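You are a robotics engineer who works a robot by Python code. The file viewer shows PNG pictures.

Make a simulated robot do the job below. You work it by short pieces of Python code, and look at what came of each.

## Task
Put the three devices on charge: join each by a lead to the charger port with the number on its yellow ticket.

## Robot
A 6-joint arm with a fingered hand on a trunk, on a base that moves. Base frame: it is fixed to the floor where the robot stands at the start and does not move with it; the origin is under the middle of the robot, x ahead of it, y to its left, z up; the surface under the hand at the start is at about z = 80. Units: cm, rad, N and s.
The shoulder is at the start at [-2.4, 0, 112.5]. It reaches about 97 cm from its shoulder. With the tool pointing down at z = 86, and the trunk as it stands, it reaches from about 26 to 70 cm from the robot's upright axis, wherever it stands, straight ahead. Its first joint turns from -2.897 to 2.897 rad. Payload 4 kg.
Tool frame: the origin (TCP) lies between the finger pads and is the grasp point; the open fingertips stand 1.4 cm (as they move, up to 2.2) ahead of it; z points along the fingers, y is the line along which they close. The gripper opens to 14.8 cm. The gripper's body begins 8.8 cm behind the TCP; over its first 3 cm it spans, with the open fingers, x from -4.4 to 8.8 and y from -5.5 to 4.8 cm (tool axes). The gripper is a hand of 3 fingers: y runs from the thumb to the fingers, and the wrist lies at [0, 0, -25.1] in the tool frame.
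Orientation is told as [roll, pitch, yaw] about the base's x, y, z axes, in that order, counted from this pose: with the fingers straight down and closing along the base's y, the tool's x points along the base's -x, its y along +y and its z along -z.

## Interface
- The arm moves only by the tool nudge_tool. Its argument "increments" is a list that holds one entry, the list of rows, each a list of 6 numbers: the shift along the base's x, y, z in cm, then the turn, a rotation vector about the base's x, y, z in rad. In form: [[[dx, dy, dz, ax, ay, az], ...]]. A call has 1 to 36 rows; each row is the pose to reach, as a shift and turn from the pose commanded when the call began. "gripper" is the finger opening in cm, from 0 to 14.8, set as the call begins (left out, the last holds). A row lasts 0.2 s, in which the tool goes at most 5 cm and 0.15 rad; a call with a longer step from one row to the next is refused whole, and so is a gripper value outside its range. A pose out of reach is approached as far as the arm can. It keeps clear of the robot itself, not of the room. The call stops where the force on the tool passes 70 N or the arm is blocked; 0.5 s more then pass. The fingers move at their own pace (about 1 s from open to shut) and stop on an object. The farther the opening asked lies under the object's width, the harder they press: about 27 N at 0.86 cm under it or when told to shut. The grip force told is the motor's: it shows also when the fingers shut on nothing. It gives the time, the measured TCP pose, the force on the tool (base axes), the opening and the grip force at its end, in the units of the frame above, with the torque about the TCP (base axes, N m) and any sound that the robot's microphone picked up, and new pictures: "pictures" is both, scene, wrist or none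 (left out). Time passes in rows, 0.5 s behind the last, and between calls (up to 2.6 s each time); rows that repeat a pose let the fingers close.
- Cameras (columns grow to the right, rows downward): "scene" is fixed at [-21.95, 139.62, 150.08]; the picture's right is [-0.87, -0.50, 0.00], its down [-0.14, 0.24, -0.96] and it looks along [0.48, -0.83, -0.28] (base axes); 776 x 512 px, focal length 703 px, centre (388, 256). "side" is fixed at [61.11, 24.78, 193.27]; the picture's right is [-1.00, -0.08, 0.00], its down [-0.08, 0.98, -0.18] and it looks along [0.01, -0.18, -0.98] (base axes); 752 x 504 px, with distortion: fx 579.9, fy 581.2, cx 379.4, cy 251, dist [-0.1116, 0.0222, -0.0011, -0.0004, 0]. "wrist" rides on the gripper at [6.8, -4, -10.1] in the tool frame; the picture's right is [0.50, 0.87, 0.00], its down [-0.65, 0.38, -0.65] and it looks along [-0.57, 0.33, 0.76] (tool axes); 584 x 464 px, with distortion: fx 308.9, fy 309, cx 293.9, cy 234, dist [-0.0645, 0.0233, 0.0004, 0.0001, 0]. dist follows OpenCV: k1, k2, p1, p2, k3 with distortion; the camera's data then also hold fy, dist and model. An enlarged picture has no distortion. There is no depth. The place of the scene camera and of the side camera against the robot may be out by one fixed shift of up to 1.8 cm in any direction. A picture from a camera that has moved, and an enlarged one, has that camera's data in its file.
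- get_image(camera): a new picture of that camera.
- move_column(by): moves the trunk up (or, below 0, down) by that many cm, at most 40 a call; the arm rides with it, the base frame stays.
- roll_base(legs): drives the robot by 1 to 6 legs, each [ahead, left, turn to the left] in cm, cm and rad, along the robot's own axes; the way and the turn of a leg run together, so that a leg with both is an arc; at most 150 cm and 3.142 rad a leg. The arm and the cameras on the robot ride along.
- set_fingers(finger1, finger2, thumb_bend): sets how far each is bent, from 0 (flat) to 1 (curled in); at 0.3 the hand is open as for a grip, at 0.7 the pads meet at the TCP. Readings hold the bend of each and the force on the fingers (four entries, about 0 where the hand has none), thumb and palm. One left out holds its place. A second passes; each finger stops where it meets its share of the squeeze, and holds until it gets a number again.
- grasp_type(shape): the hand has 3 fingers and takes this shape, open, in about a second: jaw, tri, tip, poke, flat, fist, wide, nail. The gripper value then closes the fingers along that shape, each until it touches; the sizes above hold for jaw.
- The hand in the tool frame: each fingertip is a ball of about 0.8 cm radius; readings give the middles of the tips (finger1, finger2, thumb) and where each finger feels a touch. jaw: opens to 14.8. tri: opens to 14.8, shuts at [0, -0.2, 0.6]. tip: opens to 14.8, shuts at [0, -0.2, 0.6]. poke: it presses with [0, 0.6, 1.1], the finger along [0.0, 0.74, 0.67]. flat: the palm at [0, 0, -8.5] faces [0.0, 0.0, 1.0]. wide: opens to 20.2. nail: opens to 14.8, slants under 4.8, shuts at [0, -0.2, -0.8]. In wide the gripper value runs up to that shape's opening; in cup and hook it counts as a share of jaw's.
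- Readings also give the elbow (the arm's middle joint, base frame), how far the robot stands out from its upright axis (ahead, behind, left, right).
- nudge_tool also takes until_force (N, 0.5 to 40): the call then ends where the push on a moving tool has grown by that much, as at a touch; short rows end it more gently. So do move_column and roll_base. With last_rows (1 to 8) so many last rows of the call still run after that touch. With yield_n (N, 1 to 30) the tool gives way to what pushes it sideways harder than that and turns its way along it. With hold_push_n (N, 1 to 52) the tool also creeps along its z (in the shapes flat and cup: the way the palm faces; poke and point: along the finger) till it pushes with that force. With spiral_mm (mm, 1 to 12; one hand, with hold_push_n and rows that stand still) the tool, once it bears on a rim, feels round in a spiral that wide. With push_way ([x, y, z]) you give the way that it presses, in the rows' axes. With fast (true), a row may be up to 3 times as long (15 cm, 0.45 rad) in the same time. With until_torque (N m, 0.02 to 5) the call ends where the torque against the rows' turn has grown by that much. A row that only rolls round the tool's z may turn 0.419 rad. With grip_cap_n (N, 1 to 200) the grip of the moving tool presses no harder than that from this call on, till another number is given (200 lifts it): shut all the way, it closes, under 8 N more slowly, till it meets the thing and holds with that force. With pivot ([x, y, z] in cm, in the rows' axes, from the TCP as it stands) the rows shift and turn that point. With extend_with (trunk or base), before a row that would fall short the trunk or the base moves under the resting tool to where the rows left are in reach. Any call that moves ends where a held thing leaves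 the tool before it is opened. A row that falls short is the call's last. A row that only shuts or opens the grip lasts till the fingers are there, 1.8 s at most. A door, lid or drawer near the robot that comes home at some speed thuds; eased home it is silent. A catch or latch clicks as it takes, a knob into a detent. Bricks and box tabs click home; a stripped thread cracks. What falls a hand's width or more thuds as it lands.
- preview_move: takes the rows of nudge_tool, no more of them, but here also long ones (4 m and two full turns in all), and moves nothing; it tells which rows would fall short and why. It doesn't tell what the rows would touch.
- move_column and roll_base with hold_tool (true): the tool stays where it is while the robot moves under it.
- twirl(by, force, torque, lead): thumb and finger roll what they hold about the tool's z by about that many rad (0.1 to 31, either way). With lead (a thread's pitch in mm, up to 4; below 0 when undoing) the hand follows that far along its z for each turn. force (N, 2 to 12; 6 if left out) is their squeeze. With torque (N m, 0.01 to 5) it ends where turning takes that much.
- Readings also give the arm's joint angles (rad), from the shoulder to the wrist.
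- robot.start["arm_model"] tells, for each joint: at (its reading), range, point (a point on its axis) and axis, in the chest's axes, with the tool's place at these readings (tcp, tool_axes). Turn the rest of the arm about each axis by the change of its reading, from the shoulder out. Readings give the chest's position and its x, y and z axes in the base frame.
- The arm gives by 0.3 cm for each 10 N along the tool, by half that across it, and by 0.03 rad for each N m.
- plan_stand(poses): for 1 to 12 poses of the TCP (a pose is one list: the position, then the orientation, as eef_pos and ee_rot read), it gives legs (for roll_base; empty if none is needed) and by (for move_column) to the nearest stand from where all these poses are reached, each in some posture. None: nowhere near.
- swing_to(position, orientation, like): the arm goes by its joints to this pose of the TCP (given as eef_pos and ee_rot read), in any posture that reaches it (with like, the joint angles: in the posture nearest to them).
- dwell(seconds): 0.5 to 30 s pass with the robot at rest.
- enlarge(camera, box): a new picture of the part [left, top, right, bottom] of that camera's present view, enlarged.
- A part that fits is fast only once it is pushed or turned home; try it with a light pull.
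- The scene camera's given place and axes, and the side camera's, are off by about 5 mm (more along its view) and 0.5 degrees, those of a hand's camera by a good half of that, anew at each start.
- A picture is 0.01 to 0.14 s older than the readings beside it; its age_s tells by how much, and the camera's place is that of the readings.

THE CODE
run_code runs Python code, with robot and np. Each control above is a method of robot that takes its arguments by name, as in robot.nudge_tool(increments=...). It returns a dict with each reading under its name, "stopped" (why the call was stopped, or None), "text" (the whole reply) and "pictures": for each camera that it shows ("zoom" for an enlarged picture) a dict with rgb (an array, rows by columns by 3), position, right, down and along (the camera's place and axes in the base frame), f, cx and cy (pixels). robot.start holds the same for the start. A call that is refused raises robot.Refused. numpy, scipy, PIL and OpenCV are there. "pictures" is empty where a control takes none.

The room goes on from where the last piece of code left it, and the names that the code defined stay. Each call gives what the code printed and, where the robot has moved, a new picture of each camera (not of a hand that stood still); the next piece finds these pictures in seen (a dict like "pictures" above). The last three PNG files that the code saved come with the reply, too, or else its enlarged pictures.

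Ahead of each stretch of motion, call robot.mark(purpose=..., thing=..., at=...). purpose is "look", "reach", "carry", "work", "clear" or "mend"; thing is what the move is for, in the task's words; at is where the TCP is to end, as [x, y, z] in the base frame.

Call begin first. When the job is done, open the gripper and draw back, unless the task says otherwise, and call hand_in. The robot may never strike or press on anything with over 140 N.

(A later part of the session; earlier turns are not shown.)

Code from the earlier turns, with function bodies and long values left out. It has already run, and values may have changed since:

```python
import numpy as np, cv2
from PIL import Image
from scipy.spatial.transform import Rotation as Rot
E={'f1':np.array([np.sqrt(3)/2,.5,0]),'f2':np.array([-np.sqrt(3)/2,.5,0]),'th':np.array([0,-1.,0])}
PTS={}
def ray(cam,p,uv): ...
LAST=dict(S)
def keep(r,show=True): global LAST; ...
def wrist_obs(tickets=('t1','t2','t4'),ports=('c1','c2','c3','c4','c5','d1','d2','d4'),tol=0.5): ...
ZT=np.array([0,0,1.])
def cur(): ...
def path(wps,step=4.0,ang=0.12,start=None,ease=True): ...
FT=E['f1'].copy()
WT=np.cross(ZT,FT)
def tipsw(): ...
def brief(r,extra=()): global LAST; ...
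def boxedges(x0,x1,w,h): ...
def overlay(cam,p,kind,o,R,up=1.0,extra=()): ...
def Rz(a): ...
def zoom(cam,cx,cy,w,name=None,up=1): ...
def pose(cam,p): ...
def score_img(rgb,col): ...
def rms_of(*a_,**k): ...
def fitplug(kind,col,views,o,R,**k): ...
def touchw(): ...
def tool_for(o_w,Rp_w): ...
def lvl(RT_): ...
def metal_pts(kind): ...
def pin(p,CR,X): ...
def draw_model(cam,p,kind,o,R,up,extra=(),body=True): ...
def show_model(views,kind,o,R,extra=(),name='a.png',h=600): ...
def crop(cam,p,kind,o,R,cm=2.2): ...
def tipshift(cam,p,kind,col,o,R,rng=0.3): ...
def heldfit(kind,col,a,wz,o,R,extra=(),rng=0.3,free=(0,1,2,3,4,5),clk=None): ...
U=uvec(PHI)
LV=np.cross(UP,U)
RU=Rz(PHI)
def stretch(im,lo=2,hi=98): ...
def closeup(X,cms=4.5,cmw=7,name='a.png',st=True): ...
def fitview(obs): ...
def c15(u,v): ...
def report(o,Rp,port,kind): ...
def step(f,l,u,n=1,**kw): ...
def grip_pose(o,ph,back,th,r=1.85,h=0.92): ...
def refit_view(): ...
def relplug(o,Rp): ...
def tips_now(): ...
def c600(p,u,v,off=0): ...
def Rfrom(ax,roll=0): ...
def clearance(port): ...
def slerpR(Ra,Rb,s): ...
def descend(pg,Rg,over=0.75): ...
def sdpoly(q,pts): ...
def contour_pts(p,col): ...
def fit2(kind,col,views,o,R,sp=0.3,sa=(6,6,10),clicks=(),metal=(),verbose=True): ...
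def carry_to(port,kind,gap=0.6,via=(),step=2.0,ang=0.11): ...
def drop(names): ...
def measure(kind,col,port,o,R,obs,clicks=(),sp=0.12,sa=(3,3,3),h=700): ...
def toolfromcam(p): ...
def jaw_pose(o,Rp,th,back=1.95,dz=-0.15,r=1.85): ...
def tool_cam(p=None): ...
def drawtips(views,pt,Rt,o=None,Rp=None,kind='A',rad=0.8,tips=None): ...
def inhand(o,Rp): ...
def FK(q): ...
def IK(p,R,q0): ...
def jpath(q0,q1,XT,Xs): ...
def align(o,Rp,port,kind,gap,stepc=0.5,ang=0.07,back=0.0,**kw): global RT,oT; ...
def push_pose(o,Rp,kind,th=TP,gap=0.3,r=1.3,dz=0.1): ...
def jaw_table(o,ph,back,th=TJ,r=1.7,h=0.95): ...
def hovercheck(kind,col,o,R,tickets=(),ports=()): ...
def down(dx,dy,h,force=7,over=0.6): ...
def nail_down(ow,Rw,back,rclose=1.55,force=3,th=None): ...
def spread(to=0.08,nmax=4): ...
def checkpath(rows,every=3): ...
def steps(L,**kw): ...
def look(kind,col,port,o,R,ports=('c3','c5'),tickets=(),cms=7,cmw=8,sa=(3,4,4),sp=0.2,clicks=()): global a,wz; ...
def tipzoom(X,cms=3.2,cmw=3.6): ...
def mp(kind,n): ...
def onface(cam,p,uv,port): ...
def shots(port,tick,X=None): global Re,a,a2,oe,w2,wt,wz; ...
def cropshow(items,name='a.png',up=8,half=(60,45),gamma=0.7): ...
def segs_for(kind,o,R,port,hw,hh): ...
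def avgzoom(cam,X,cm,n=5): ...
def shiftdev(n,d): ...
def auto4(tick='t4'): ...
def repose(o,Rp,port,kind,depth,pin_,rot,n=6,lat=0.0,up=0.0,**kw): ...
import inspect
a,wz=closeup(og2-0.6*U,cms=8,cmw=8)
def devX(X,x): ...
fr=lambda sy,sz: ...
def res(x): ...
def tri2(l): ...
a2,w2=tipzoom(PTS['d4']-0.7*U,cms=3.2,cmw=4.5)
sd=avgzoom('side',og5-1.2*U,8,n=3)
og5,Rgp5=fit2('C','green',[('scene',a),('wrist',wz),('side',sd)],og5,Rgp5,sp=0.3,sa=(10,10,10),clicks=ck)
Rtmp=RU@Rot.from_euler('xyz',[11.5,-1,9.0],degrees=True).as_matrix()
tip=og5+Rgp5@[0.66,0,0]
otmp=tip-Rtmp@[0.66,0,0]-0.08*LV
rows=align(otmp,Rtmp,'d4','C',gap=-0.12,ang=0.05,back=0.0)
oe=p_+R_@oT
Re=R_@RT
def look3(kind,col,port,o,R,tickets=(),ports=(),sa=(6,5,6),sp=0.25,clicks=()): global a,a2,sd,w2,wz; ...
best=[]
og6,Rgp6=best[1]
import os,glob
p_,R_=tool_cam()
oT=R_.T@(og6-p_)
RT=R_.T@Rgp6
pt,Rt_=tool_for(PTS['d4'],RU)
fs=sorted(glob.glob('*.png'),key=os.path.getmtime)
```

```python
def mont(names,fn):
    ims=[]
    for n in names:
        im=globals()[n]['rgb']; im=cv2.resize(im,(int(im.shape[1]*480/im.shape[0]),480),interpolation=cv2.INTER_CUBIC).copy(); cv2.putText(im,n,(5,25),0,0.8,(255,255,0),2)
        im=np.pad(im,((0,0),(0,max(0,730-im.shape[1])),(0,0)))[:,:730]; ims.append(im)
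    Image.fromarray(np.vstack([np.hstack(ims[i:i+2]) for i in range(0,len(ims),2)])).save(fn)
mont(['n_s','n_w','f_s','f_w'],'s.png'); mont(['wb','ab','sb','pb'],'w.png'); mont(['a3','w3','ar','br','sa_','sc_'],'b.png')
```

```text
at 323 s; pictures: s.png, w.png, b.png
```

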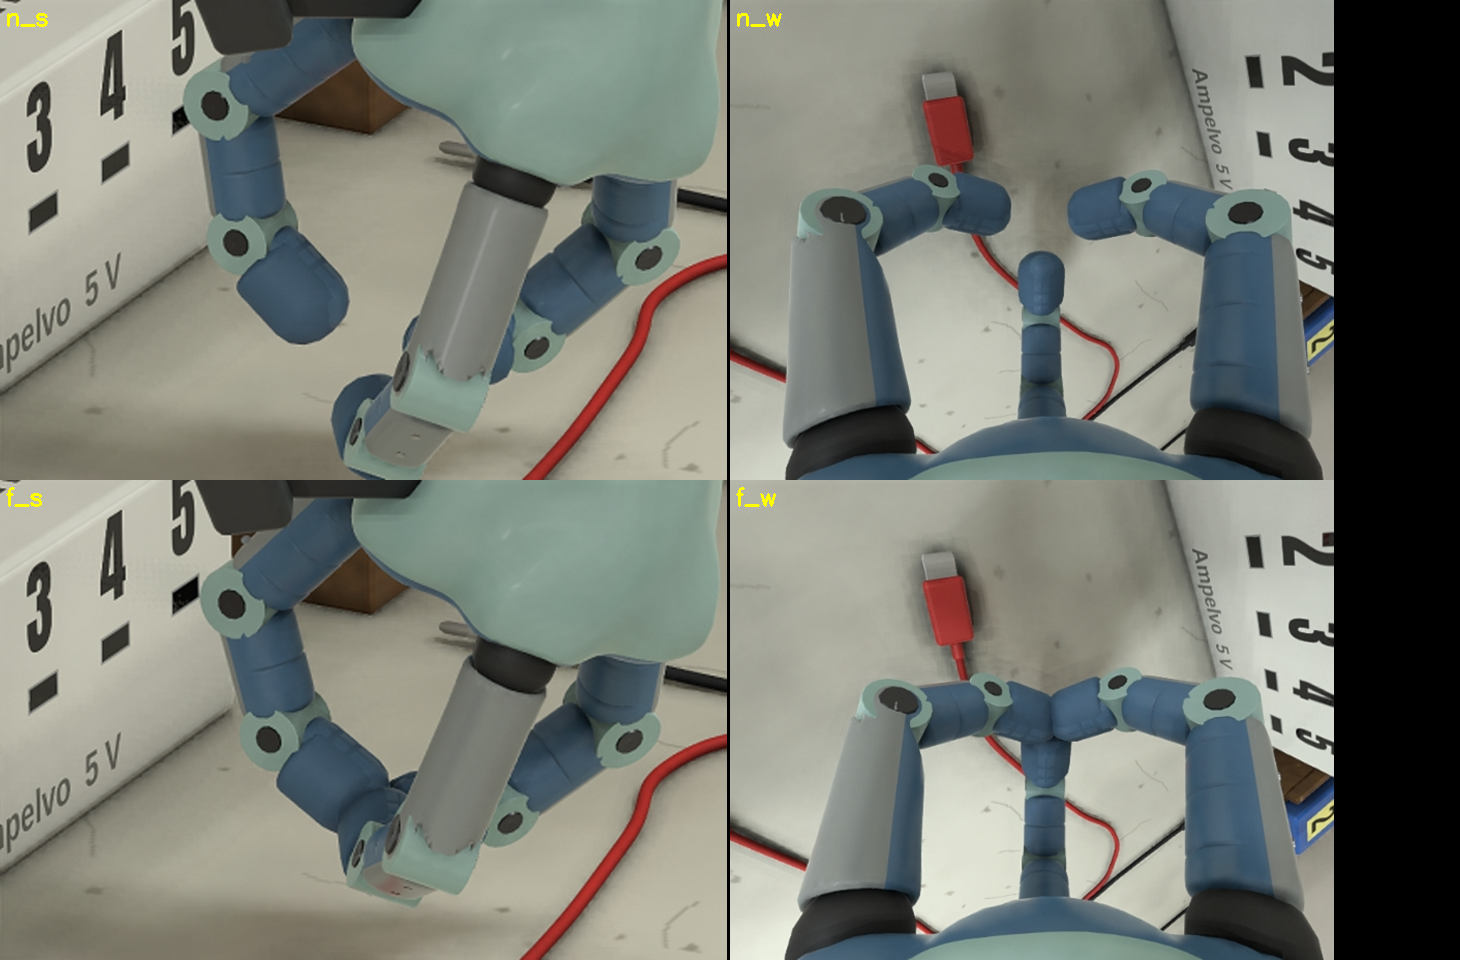

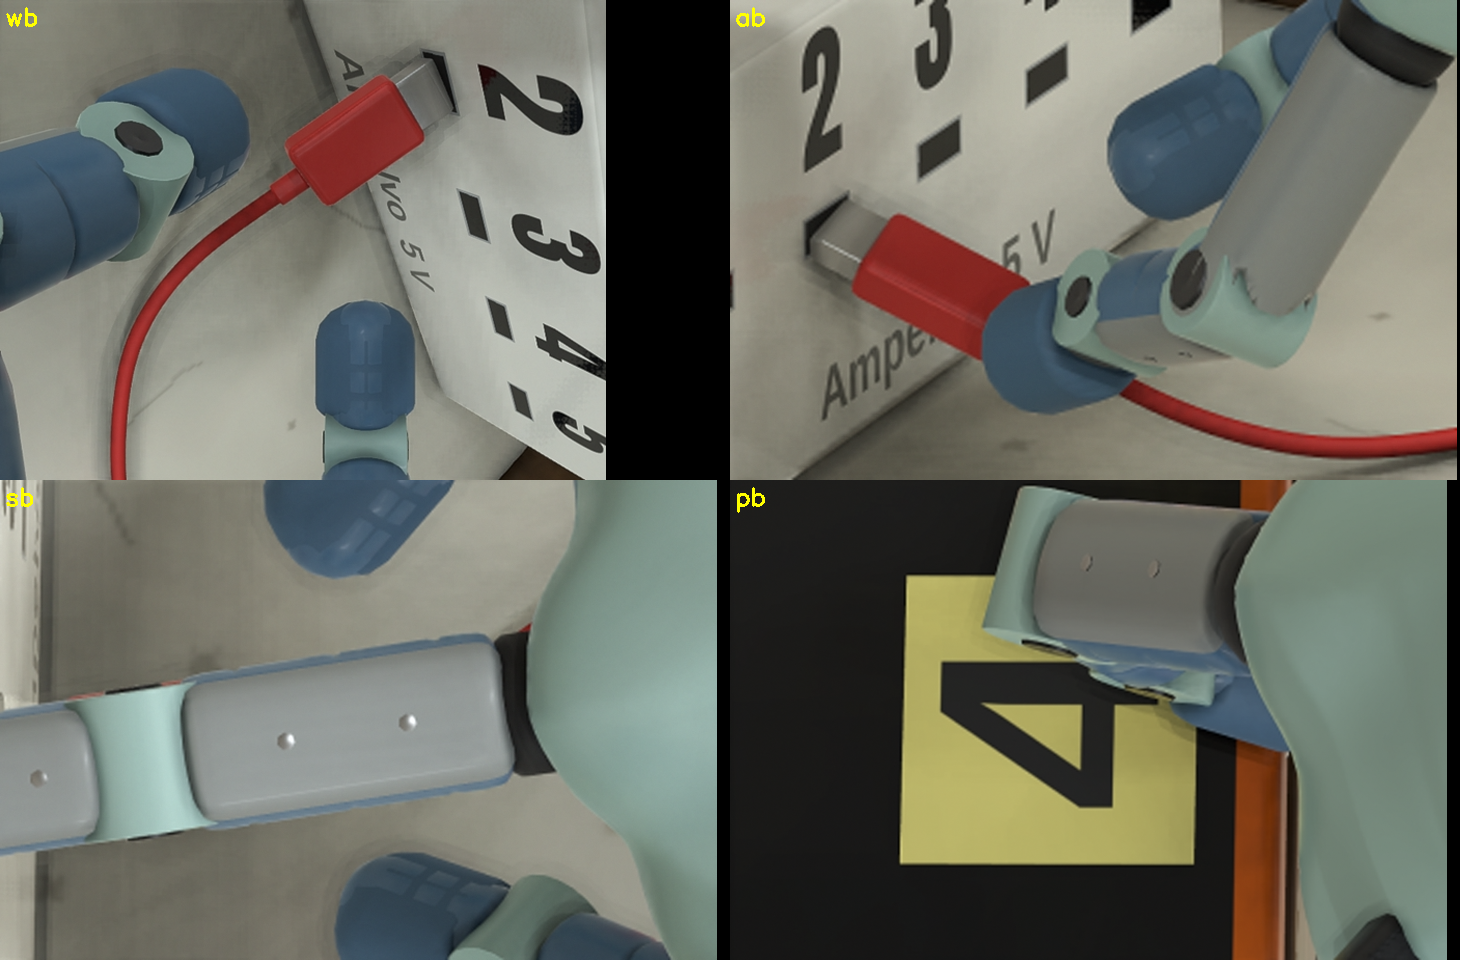

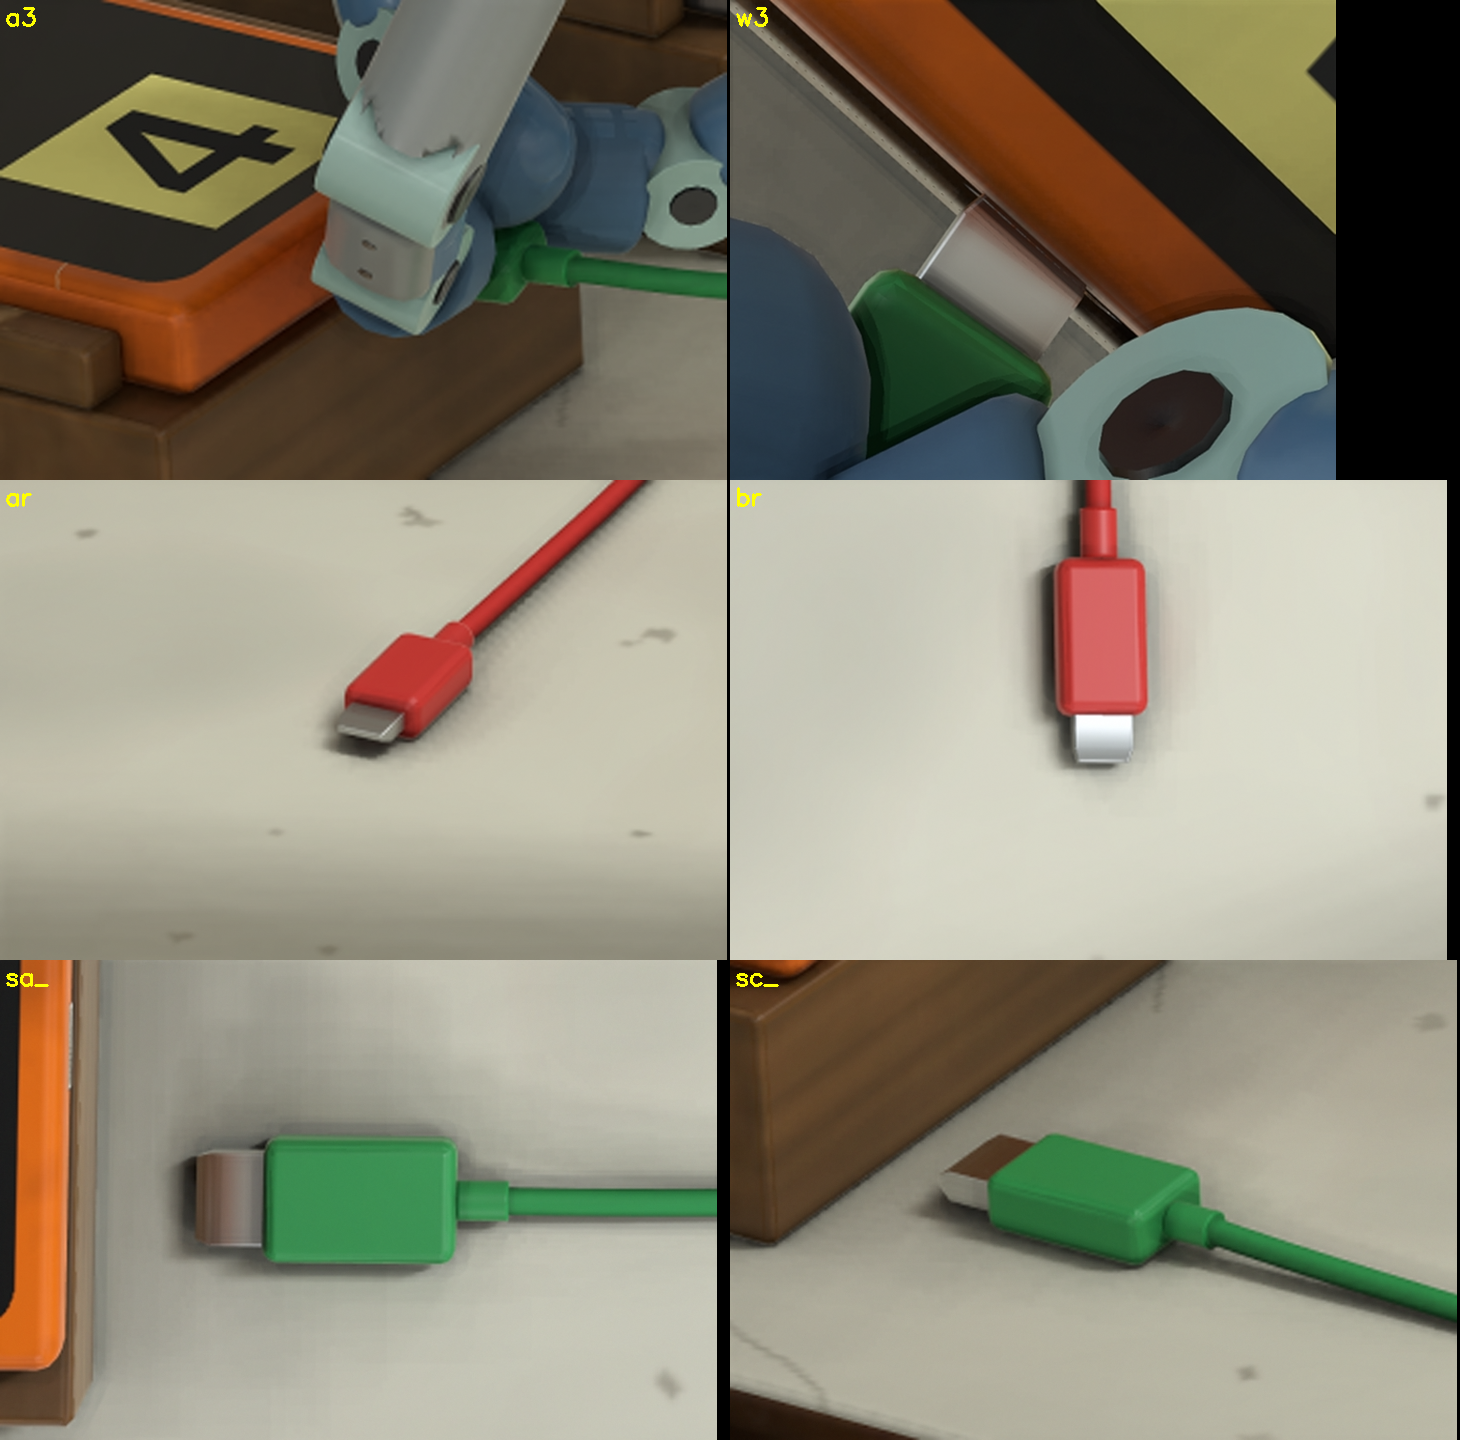

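```python
print(FT,WT,ZT,E)
tips=np.array(LAST['fingertips'])
parts=dict(f2=tips[1],th=tips[2],f1=tips[0],thj3=E['th']*2.2+[0,0,-1.0],thj2=E['th']*5.2+[0,0,-3.0],thj1=E['th']*4+[0,0,-9],f2j3=E['f2']*4.2+[0,0,-1.0],cam=np.array([7.4,-4.3,-10.9]))
for roll in (30,38,45):
    Rp=Rot.from_euler('xyz',[roll,0,6],degrees=True).as_matrix(); o=np.array([59.5,35.0,81.4])
    pt,Rt_=tool_for(o,Rp)
    print(roll,{k:np.round(pt+Rt_@X,1).tolist() for k,X in parts.items()})
    q=np.array(LAST['joint angles']); p_,R_=tool_cam(); pf,Rf=FK(q)
    for s_ in np.linspace(0,1,21)[1:]:
        q=IK(pf+(pt-p_)*s_,slerpR(R_,Rt_,s_)@R_.T@Rf,q)
    print('  q',np.round(q,2))
```

```text
[0.866 0.5   0.   ] [-0.5    0.866  0.   ] [0. 0. 1.] {'f1': array([0.866, 0.5  , 0.   ]), 'f2': array([-0.866,  0.5  ,  0.   ]), 'th': array([ 0., -1.,  0.])}
30 {'f2': [57.8, 33.8, 80.9], 'th': [57.9, 36.2, 81.8], 'f1': [65.2, 40.9, 88.3], 'thj3': [55.8, 37.7, 81.1], 'thj2': [52.9, 39.8, 80.9], 'thj1': [49.9, 40.1, 86.2], 'f2j3': [56.2, 32.3, 82.6], 'cam': [52.6, 46.5, 89.5]}
  q [-0.87  0.3   0.    1.96 -1.26  0.83  2.48]
38 {'f2': [57.8, 33.9, 80.8], 'th': [57.9, 36.1, 81.9], 'f1': [65.3, 39.8, 89.0], 'thj3': [55.8, 37.7, 81.5], 'thj2': [52.9, 39.8, 81.7], 'thj1': [49.9, 39.4, 87.0], 'f2j3': [56.2, 32.2, 82.3], 'cam': [52.7, 45.2, 91.1]}
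  q [-0.82  0.24  0.    2.02 -1.28  0.68  2.55]
45 {'f2': [57.8, 34.0, 80.7], 'th': [57.9, 36.0, 82.1], 'f1': [65.4, 38.9, 89.5], 'thj3': [55.8, 37.7, 81.9], 'thj2': [52.9, 39.8, 82.3], 'thj1': [50.0, 38.7, 87.6], 'f2j3': [56.3, 32.1, 82.0], 'cam': [52.8, 44.0, 92.3]}
  q [-0.78  0.2   0.    2.07 -1.32  0.55  2.63]
at 323 s; pictures: none, as the robot has not moved
```

```python
p_,R_=tool_cam()
Rp=Rot.from_euler('xyz',[43,0,-4],degrees=True).as_matrix()
p2,R2=tool_for(np.array([60.3,35.8,82.9]),Rp); p3,_=tool_for(np.array([60.0,35.8,82.0]),Rp)
rows=path([(p_-2.2*U,slerpR(R_,R2,0.25)),(p2,R2),(p3,R2)],step=1.3,ang=0.08,start=(p_,R_))
ok=checkpath(rows)
robot.mark(purpose='mend',thing='green lead plug, laid down to be gripped anew',at=[float(v) for v in p3-[0,0,0.5]])
if ok:
    r=brief(robot.nudge_tool(increments=[rows]))
    r=brief(robot.nudge_tool(increments=[[[0,0,-0.2*i,0,0,0] for i in range(1,7)]],until_force=2))
    p_,R_=cur(); oe=p_+R_@oT; print(oe)
    a,wz=closeup(oe-1.2*U,cms=8,cmw=9)
    sd=avgzoom('side',oe-1.0*U,10,n=1); Image.fromarray(sd['rgb']).save('b.png')
```

```text
wrist [[-1.01, 1.31, 2.4], [-1.04, 1.08, 2.48], [-1.11, 0.83, 2.56], [-1.18, 0.74, 2.65]] min|q5| 0.7412534636097483 max dq 0.08648465016338902
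every row is in reach
fingertips at the last pose, as now bent (base frame): [[66.4, 38.9, 90.0], [58.1, 35.1, 81.4], [58.4, 37.1, 82.7]]
{'t': 325.6, 'eef_pos': [58.34, 37.41, 82.49], 'ee_rot': [0.489, 0.44, -2.411], 'contact_force': [0.1, -0.4, -0.2], 'wrist_torque': [0.01, -0.02, -0.01], 'gripper_force': 7.1, 'bend': [0.04, 0.61, 0.76], 'finger forces': [0.0, 6.8, 0.0, 0.1, 6.7, 0.0], 'fingertips': [[9.62, 5.47, -1.28], [-1.98, 1.13, 1.04], [0.01, 0.53, -0.11]], 'touch': [None, [-1.7, 1.16, 0.49], [-0.52, 0.56, 0.22]]}
{'t': 326.7, 'eef_pos': [58.24, 37.28, 82.22], 'ee_rot': [0.489, 0.44, -2.411], 'contact_force': [0.6, -0.4, 2.6], 'wrist_torque': [0.0, 0.01, 0.0], 'gripper_force': 4.5, 'bend': [0.04, 0.65, 0.69], 'finger forces': [0.0, 2.9, 0.0, 0.0, 5.2, 0.1], 'fingertips': [[9.62, 5.47, -1.28], [-1.29, 0.84, 0.67], [0.0, -1.44, 0.8]], 'touch': [None, [-0.92, 0.34, 0.7], [-0.32, -1.2, 1.19]], 'stopped': "stopped in row 3: the force on the tool changed by as much as was asked; the commanded pose now lies on the row's line, as far along as the tool got"}
[59.831 35.791 81.721]
at 327 s; pictures: scene, wrist, side, s.png, w.png, b.png
```

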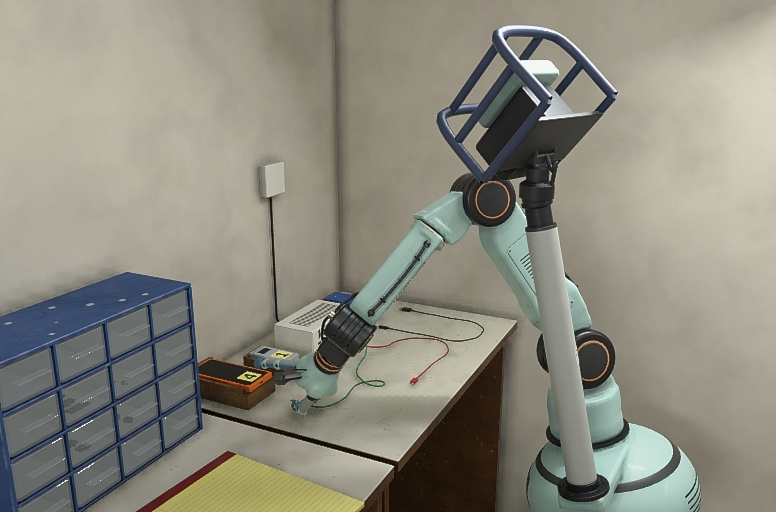

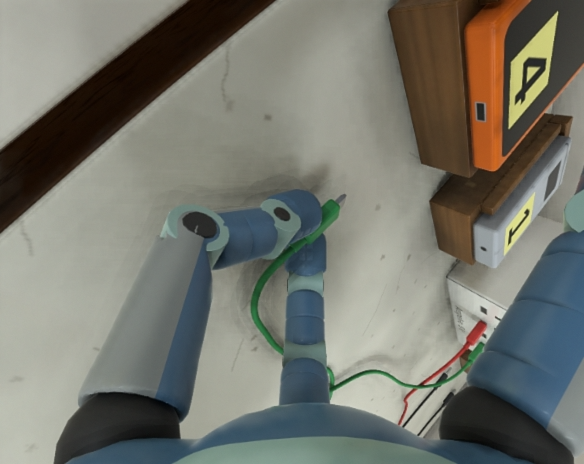

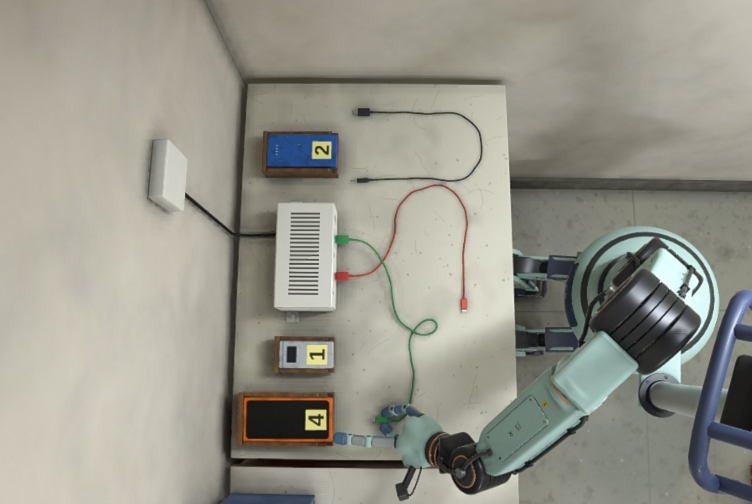

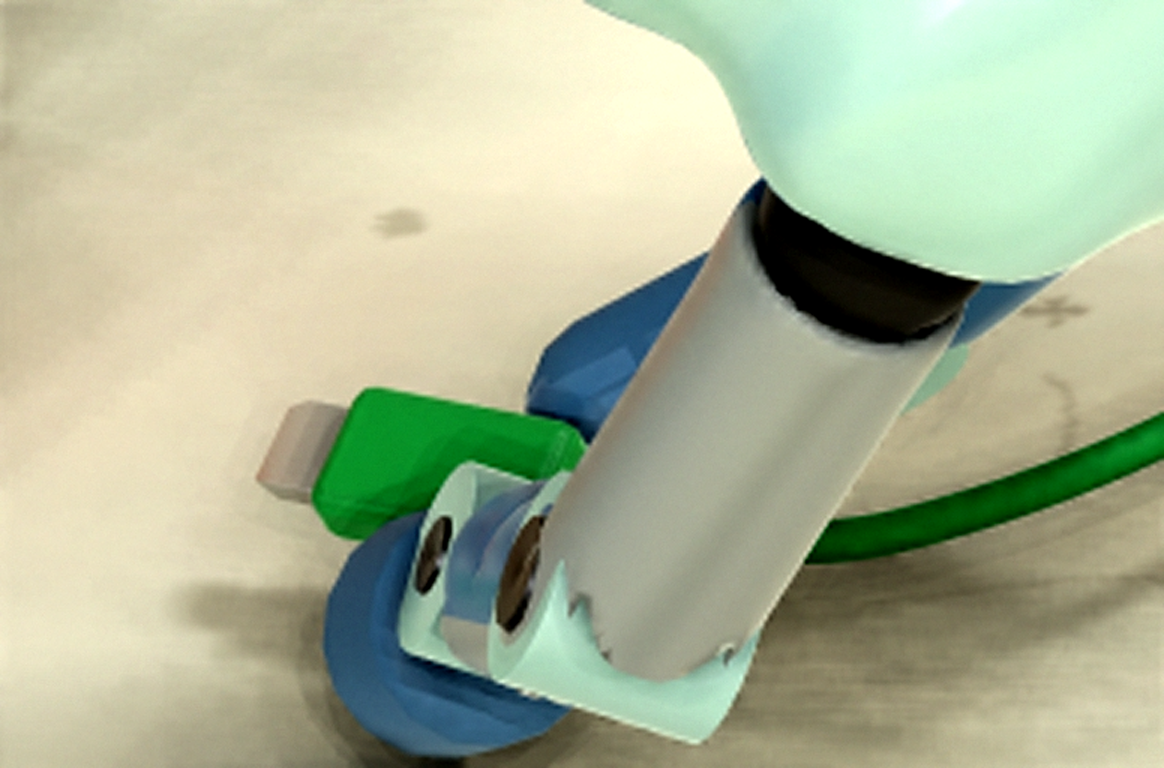

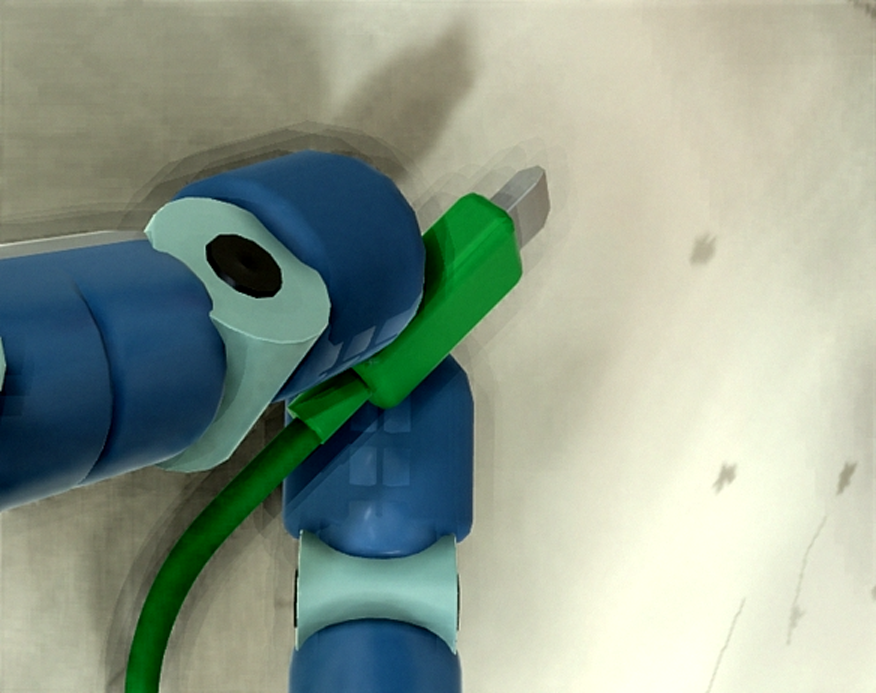

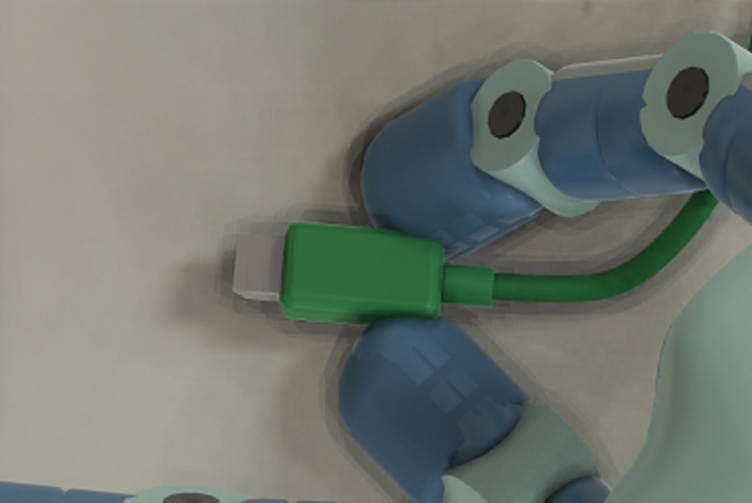

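```python
wrist_obs(('t4','t1'),('d4',)); refit_view()
res_=[]
for r0 in (-25,-5,15):
    R0=Rot.from_euler('xyz',[r0,-5,2],degrees=True).as_matrix()
    C,d=ray('side',sd,np.array([283.,271])); o0=C+d[0]*(81.5-C[2])/d[0][2]
    res_.append(fit2('C','green',[('scene',a),('wrist',wz),('side',sd)],o0,R0,sp=0.4,sa=(15,10,10)))
og7,Rgp7=res_[1]; inhand(og7,Rgp7)
show_model([('scene',a),('side',sd),('wrist',wz)],'C',og7,Rgp7,h=480)
print(LAST['text'])
```

```text
[('t4', array([-0.11,  0.1 ])), ('t1', array([-0.13,  0.11])), ('d4', array([-0.13,  0.09]), np.float64(1.12))]
view e [ 0.179 -0.002  0.026 -0.001  0.001 -0.   ] res [-0.007  0.01  -0.004 -0.005  0.002 -0.004  0.003 -0.01   0.    -0.01  -0.002  0.007  0.003 -0.006  0.002  0.009  0.007  0.007]
plug o [60.069 36.102 81.356] rpy [-23.7   1.5   0.8] sd [0.02 0.02 0.03] [7.6 2.3 1.3] n,rms [(30, 0.007), (87, 0.005)] clk []
plug o [60.079 36.1   81.38 ] rpy [-11.6   1.2   0.9] sd [0.01 0.01 0.04] [11.   2.5  1.2] n,rms [(30, 0.013), (87, 0.006)] clk []
plug o [60.122 36.089 81.502] rpy [17.8  3.   1.1] sd [0.02 0.01 0.01] [2.5 1.3 1.1] n,rms [(5, 0.03), (50, 0.012), (90, 0.017)] clk []
tips [[6.24, 1.09, 8.75], [-1.87, -0.17, -0.02], [-1.88, 2.45, -0.02]]
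touch [[-1.82, 0.44, 0.03], [-1.76, 2.1, -0.44]]
hand rel [  3.3 -37.4  -0.5]
t: 326.7
eef_pos: [58.24, 37.28, 82.22]
ee_rot: [0.489, 0.44, -2.411]
contact_force: [0.6, -0.4, 2.6]
wrist_torque: [0.0, 0.01, 0.0]
gripper_width: 10.52
gripper_force: 4.5
shape: fingers
bend: [0.04, 0.65, 0.69]
finger forces: [0.0, 2.9, 0.0, 0.0, 5.2, 0.1]
fingertips: [[9.62, 5.47, -1.28], [-1.29, 0.84, 0.67], [0.0, -1.44, 0.8]]
touch: [-, [-0.92, 0.34, 0.7], [-0.32, -1.2, 1.19]]
joint angles: [-0.841, 0.284, 0.0, 1.936, -1.192, 0.745, 2.662]
elbow: [27.62, 17.64, 124.08]
joints allow a turn about the tool's z of: [0.349, -5.585]
trunk travel left (down, up): [-7.6, 24.1]
robot x, y, heading: [13.65, 6.56, -0.003]
stands out: [53.7, 31.7, 41.7, 26.0]
chest position: [7.85, 7.04, 92.93]
chest axes: [[0.9741, -0.0031, -0.2259], [0.0032, 1.0, 0.0001], [0.2259, -0.0009, 0.9741]]
stopped in row 3: the force on the tool changed by as much as was asked; the commanded pose now lies on the row's line, as far along as the tool got
at 327 s; pictures: none, as the robot has not moved
```

```python
r=brief(robot.dwell(seconds=0.5))
og7,Rgp7=look3('C','green','d4',res_[2][0],res_[2][1],tickets=('t4','t1'),ports=('d4',),sa=(15,8,8))
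show_model([('scene',a),('side',sd),('wrist',wz)],'C',og7,Rgp7,h=480)
```

```text
{'t': 327.9, 'eef_pos': [58.25, 37.48, 82.09], 'ee_rot': [0.488, 0.44, -2.41], 'contact_force': [0.4, 0.4, 0.6], 'mean force': [0.01, 0.07, 0.25], 'wrist_torque': [0.02, 0.03, 0.02], 'gripper_force': 6.2, 'bend': [0.04, 0.61, 0.7], 'finger forces': [0.0, 6.3, 0.1, 0.0, 6.1, 0.0], 'fingertips': [[9.62, 5.47, -1.28], [-1.9, 1.2, 0.99], [0.0, -0.15, 0.43]], 'touch': [None, [-1.41, 0.89, 0.87], [-0.39, 0.14, 0.54]]}
[('t4', array([-0.11,  0.11])), ('t1', array([-0.13,  0.11])), ('d4', array([-0.13,  0.1 ]), np.float64(1.12))]
view e [ 0.179  0.005  0.027 -0.001  0.001 -0.   ] res [-0.006  0.008 -0.005 -0.005  0.002 -0.003  0.003 -0.01   0.001 -0.009 -0.003  0.008  0.003 -0.006  0.002  0.007  0.007  0.006]
plug o [60.052 36.041 81.336] rpy [18.   7.2 -4.3] sd [0.02 0.01 0.02] [1.7 1.  1.2] n,rms [(50, 0.014), (50, 0.013), (91, 0.014)] clk []
tip rel. port (ahead,left,up) [-7.295  0.085 -2.919] angles rel [18.   7.2 -8.6]
tips [[5.09, 6.08, 7.46], [-1.78, -1.06, -0.15], [-1.68, 1.33, -0.2]]
touch [[-1.72, -0.47, -0.16], [-1.7, 0.84, -0.18]]
hand rel [-34.9 -35.7  28.6]
at 328 s; pictures: scene, wrist, side, s.png, w.png, b.png
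```

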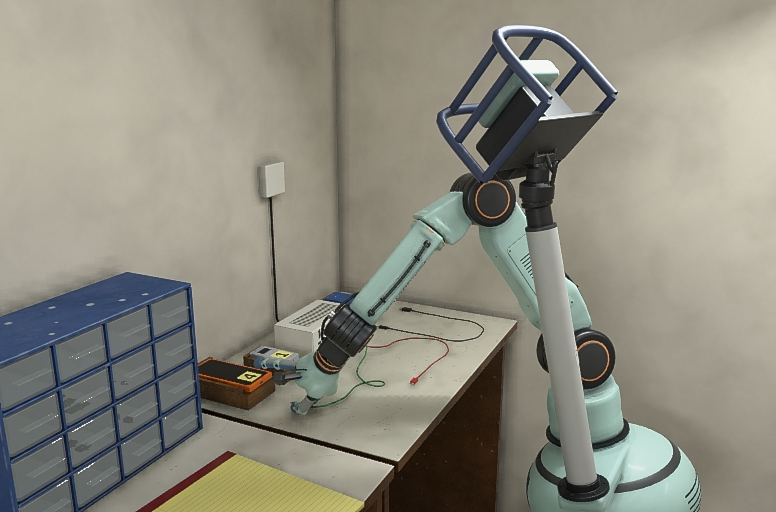

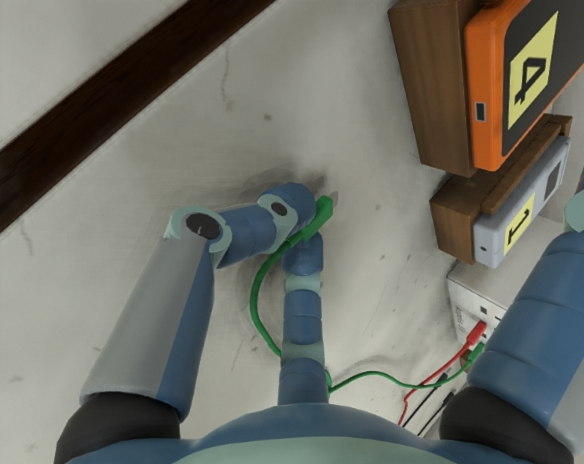

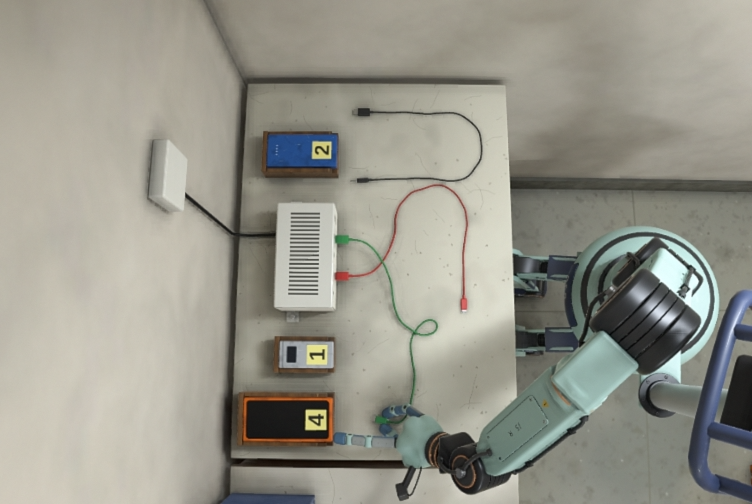

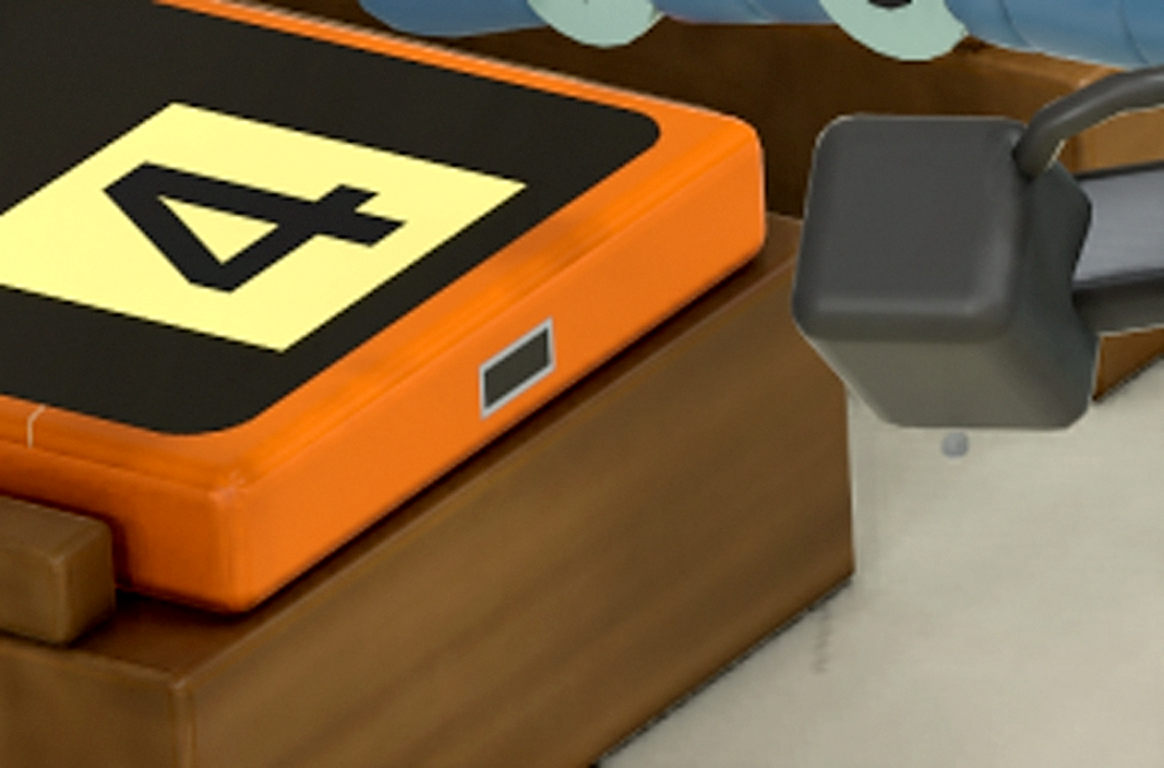

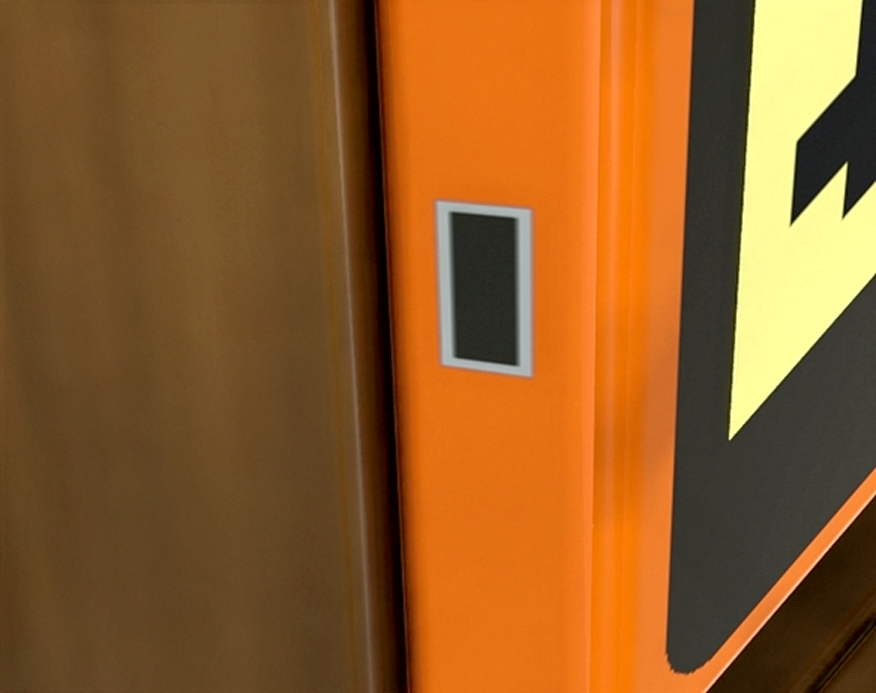

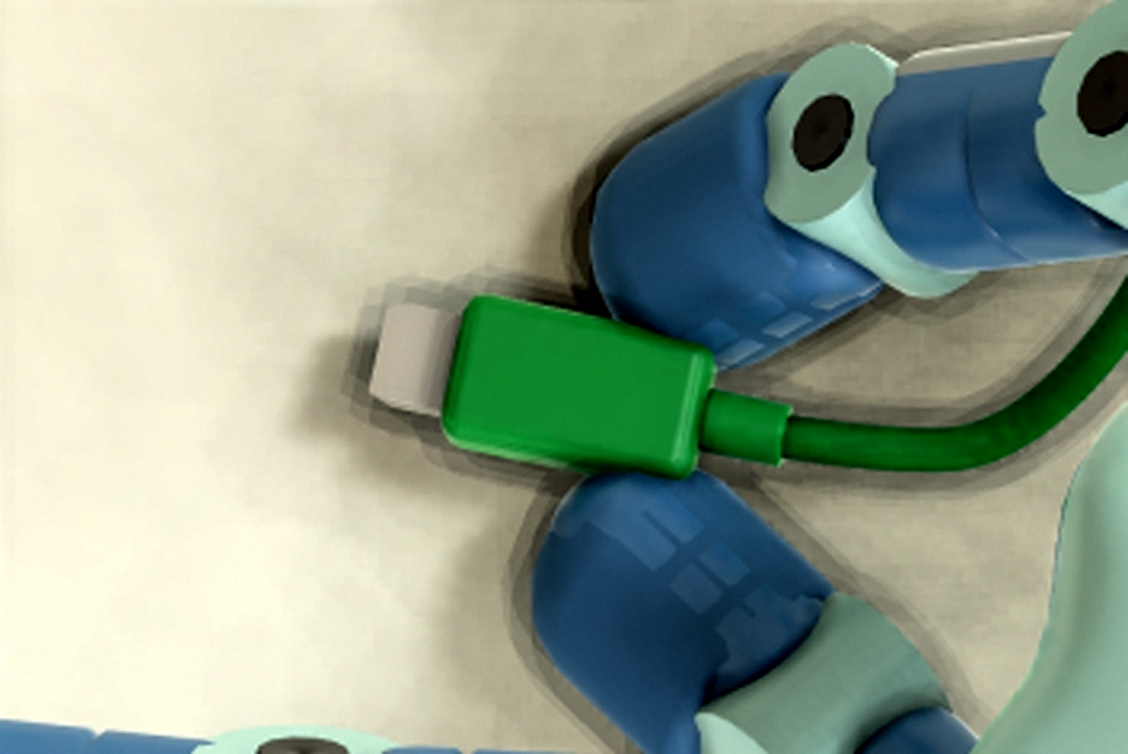

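```python
p_,R_=tool_cam(); oT=R_.T@(og7-p_); RT=R_.T@Rgp7
pt,Rt_=tool_for(PTS['d4']-(0.66+0.5)*U,RU)
print({k:np.round(pt+Rt_@X,1).tolist() for k,X in parts.items()})
pm=tool_for(np.array([62.3,36.1,83.7]),slerpR(Rgp7,RU,0.5))
rows=path([(p_+[0.2,0,0.9],R_),pm,(pt-1.5*U+[0,0,0.03],Rt_),(pt,Rt_)],step=1.2,ang=0.06,start=(p_,R_))
ok=checkpath(rows)
if ok:
    robot.mark(purpose='carry',thing='green lead plug to the orange device',at=[float(v) for v in pt])
    r=brief(robot.nudge_tool(increments=[rows]))
    p_,R_=cur(); oe=p_+R_@oT; Re=R_@RT
    og8,Rgp8=look3('C','green','d4',oe,Re,tickets=('t4',),sa=(10,8,8))
```

```text
{'f2': [65.1, 35.1, 83.9], 'th': [65.0, 37.5, 84.6], 'f1': [71.4, 42.8, 91.6], 'thj3': [63.0, 39.0, 83.5], 'thj2': [60.2, 41.0, 82.8], 'thj1': [56.5, 41.7, 87.6], 'f2j3': [63.3, 33.7, 85.5], 'cam': [58.7, 48.3, 90.7]}
wrist [[-1.18, 0.75, 2.65], [-1.22, 0.83, 2.56], [-1.31, 0.9, 2.49], [-1.35, 0.91, 2.42]] min|q5| 0.748958247140275 max dq 0.0360553940937729
every row is in reach
fingertips at the last pose, as now bent (base frame): [[71.4, 42.7, 91.8], [65.1, 35.1, 84.2], [65.0, 37.5, 84.1]]
{'t': 330.4, 'eef_pos': [64.74, 37.46, 84.64], 'ee_rot': [0.806, 0.283, -2.123], 'contact_force': [-0.3, -0.1, -0.2], 'wrist_torque': [0.0, 0.01, 0.02], 'gripper_force': 5.8, 'bend': [0.04, 0.61, 0.7], 'finger forces': [0.0, 6.2, 0.1, 0.1, 6.0, 0.0], 'fingertips': [[9.62, 5.47, -1.28], [-1.9, 1.2, 0.99], [0.0, -0.15, 0.43]], 'touch': [None, [-1.42, 0.9, 0.82], [-0.37, 0.09, 0.59]]}
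[('t4', array([-0.1 ,  0.04]))]
view e [ 0.126 -0.012  0.041 -0.     0.    -0.   ] res [-0.004  0.002 -0.005  0.004  0.004 -0.004  0.008 -0.003]
plug o [66.837 36.379 84.415] rpy [1.3 0.  2.8] sd [0.02 0.01 0.02] [2.1 1.5 0.9] n,rms [(17, 0.018), (48, 0.007), (105, 0.008)] clk []
tip rel. port (ahead,left,up) [-0.492 -0.005  0.242] angles rel [ 1.3  0.  -1.5]
tips [[4.93, 6.3, 7.32], [-1.68, -1.17, -0.2], [-1.66, 1.23, -0.28]]
touch [[-1.68, -0.58, -0.17], [-1.64, 0.76, -0.32]]
hand rel [-36.1 -35.4  31. ]
at 330 s; pictures: scene, wrist, side, s.png, w.png, b.png
```

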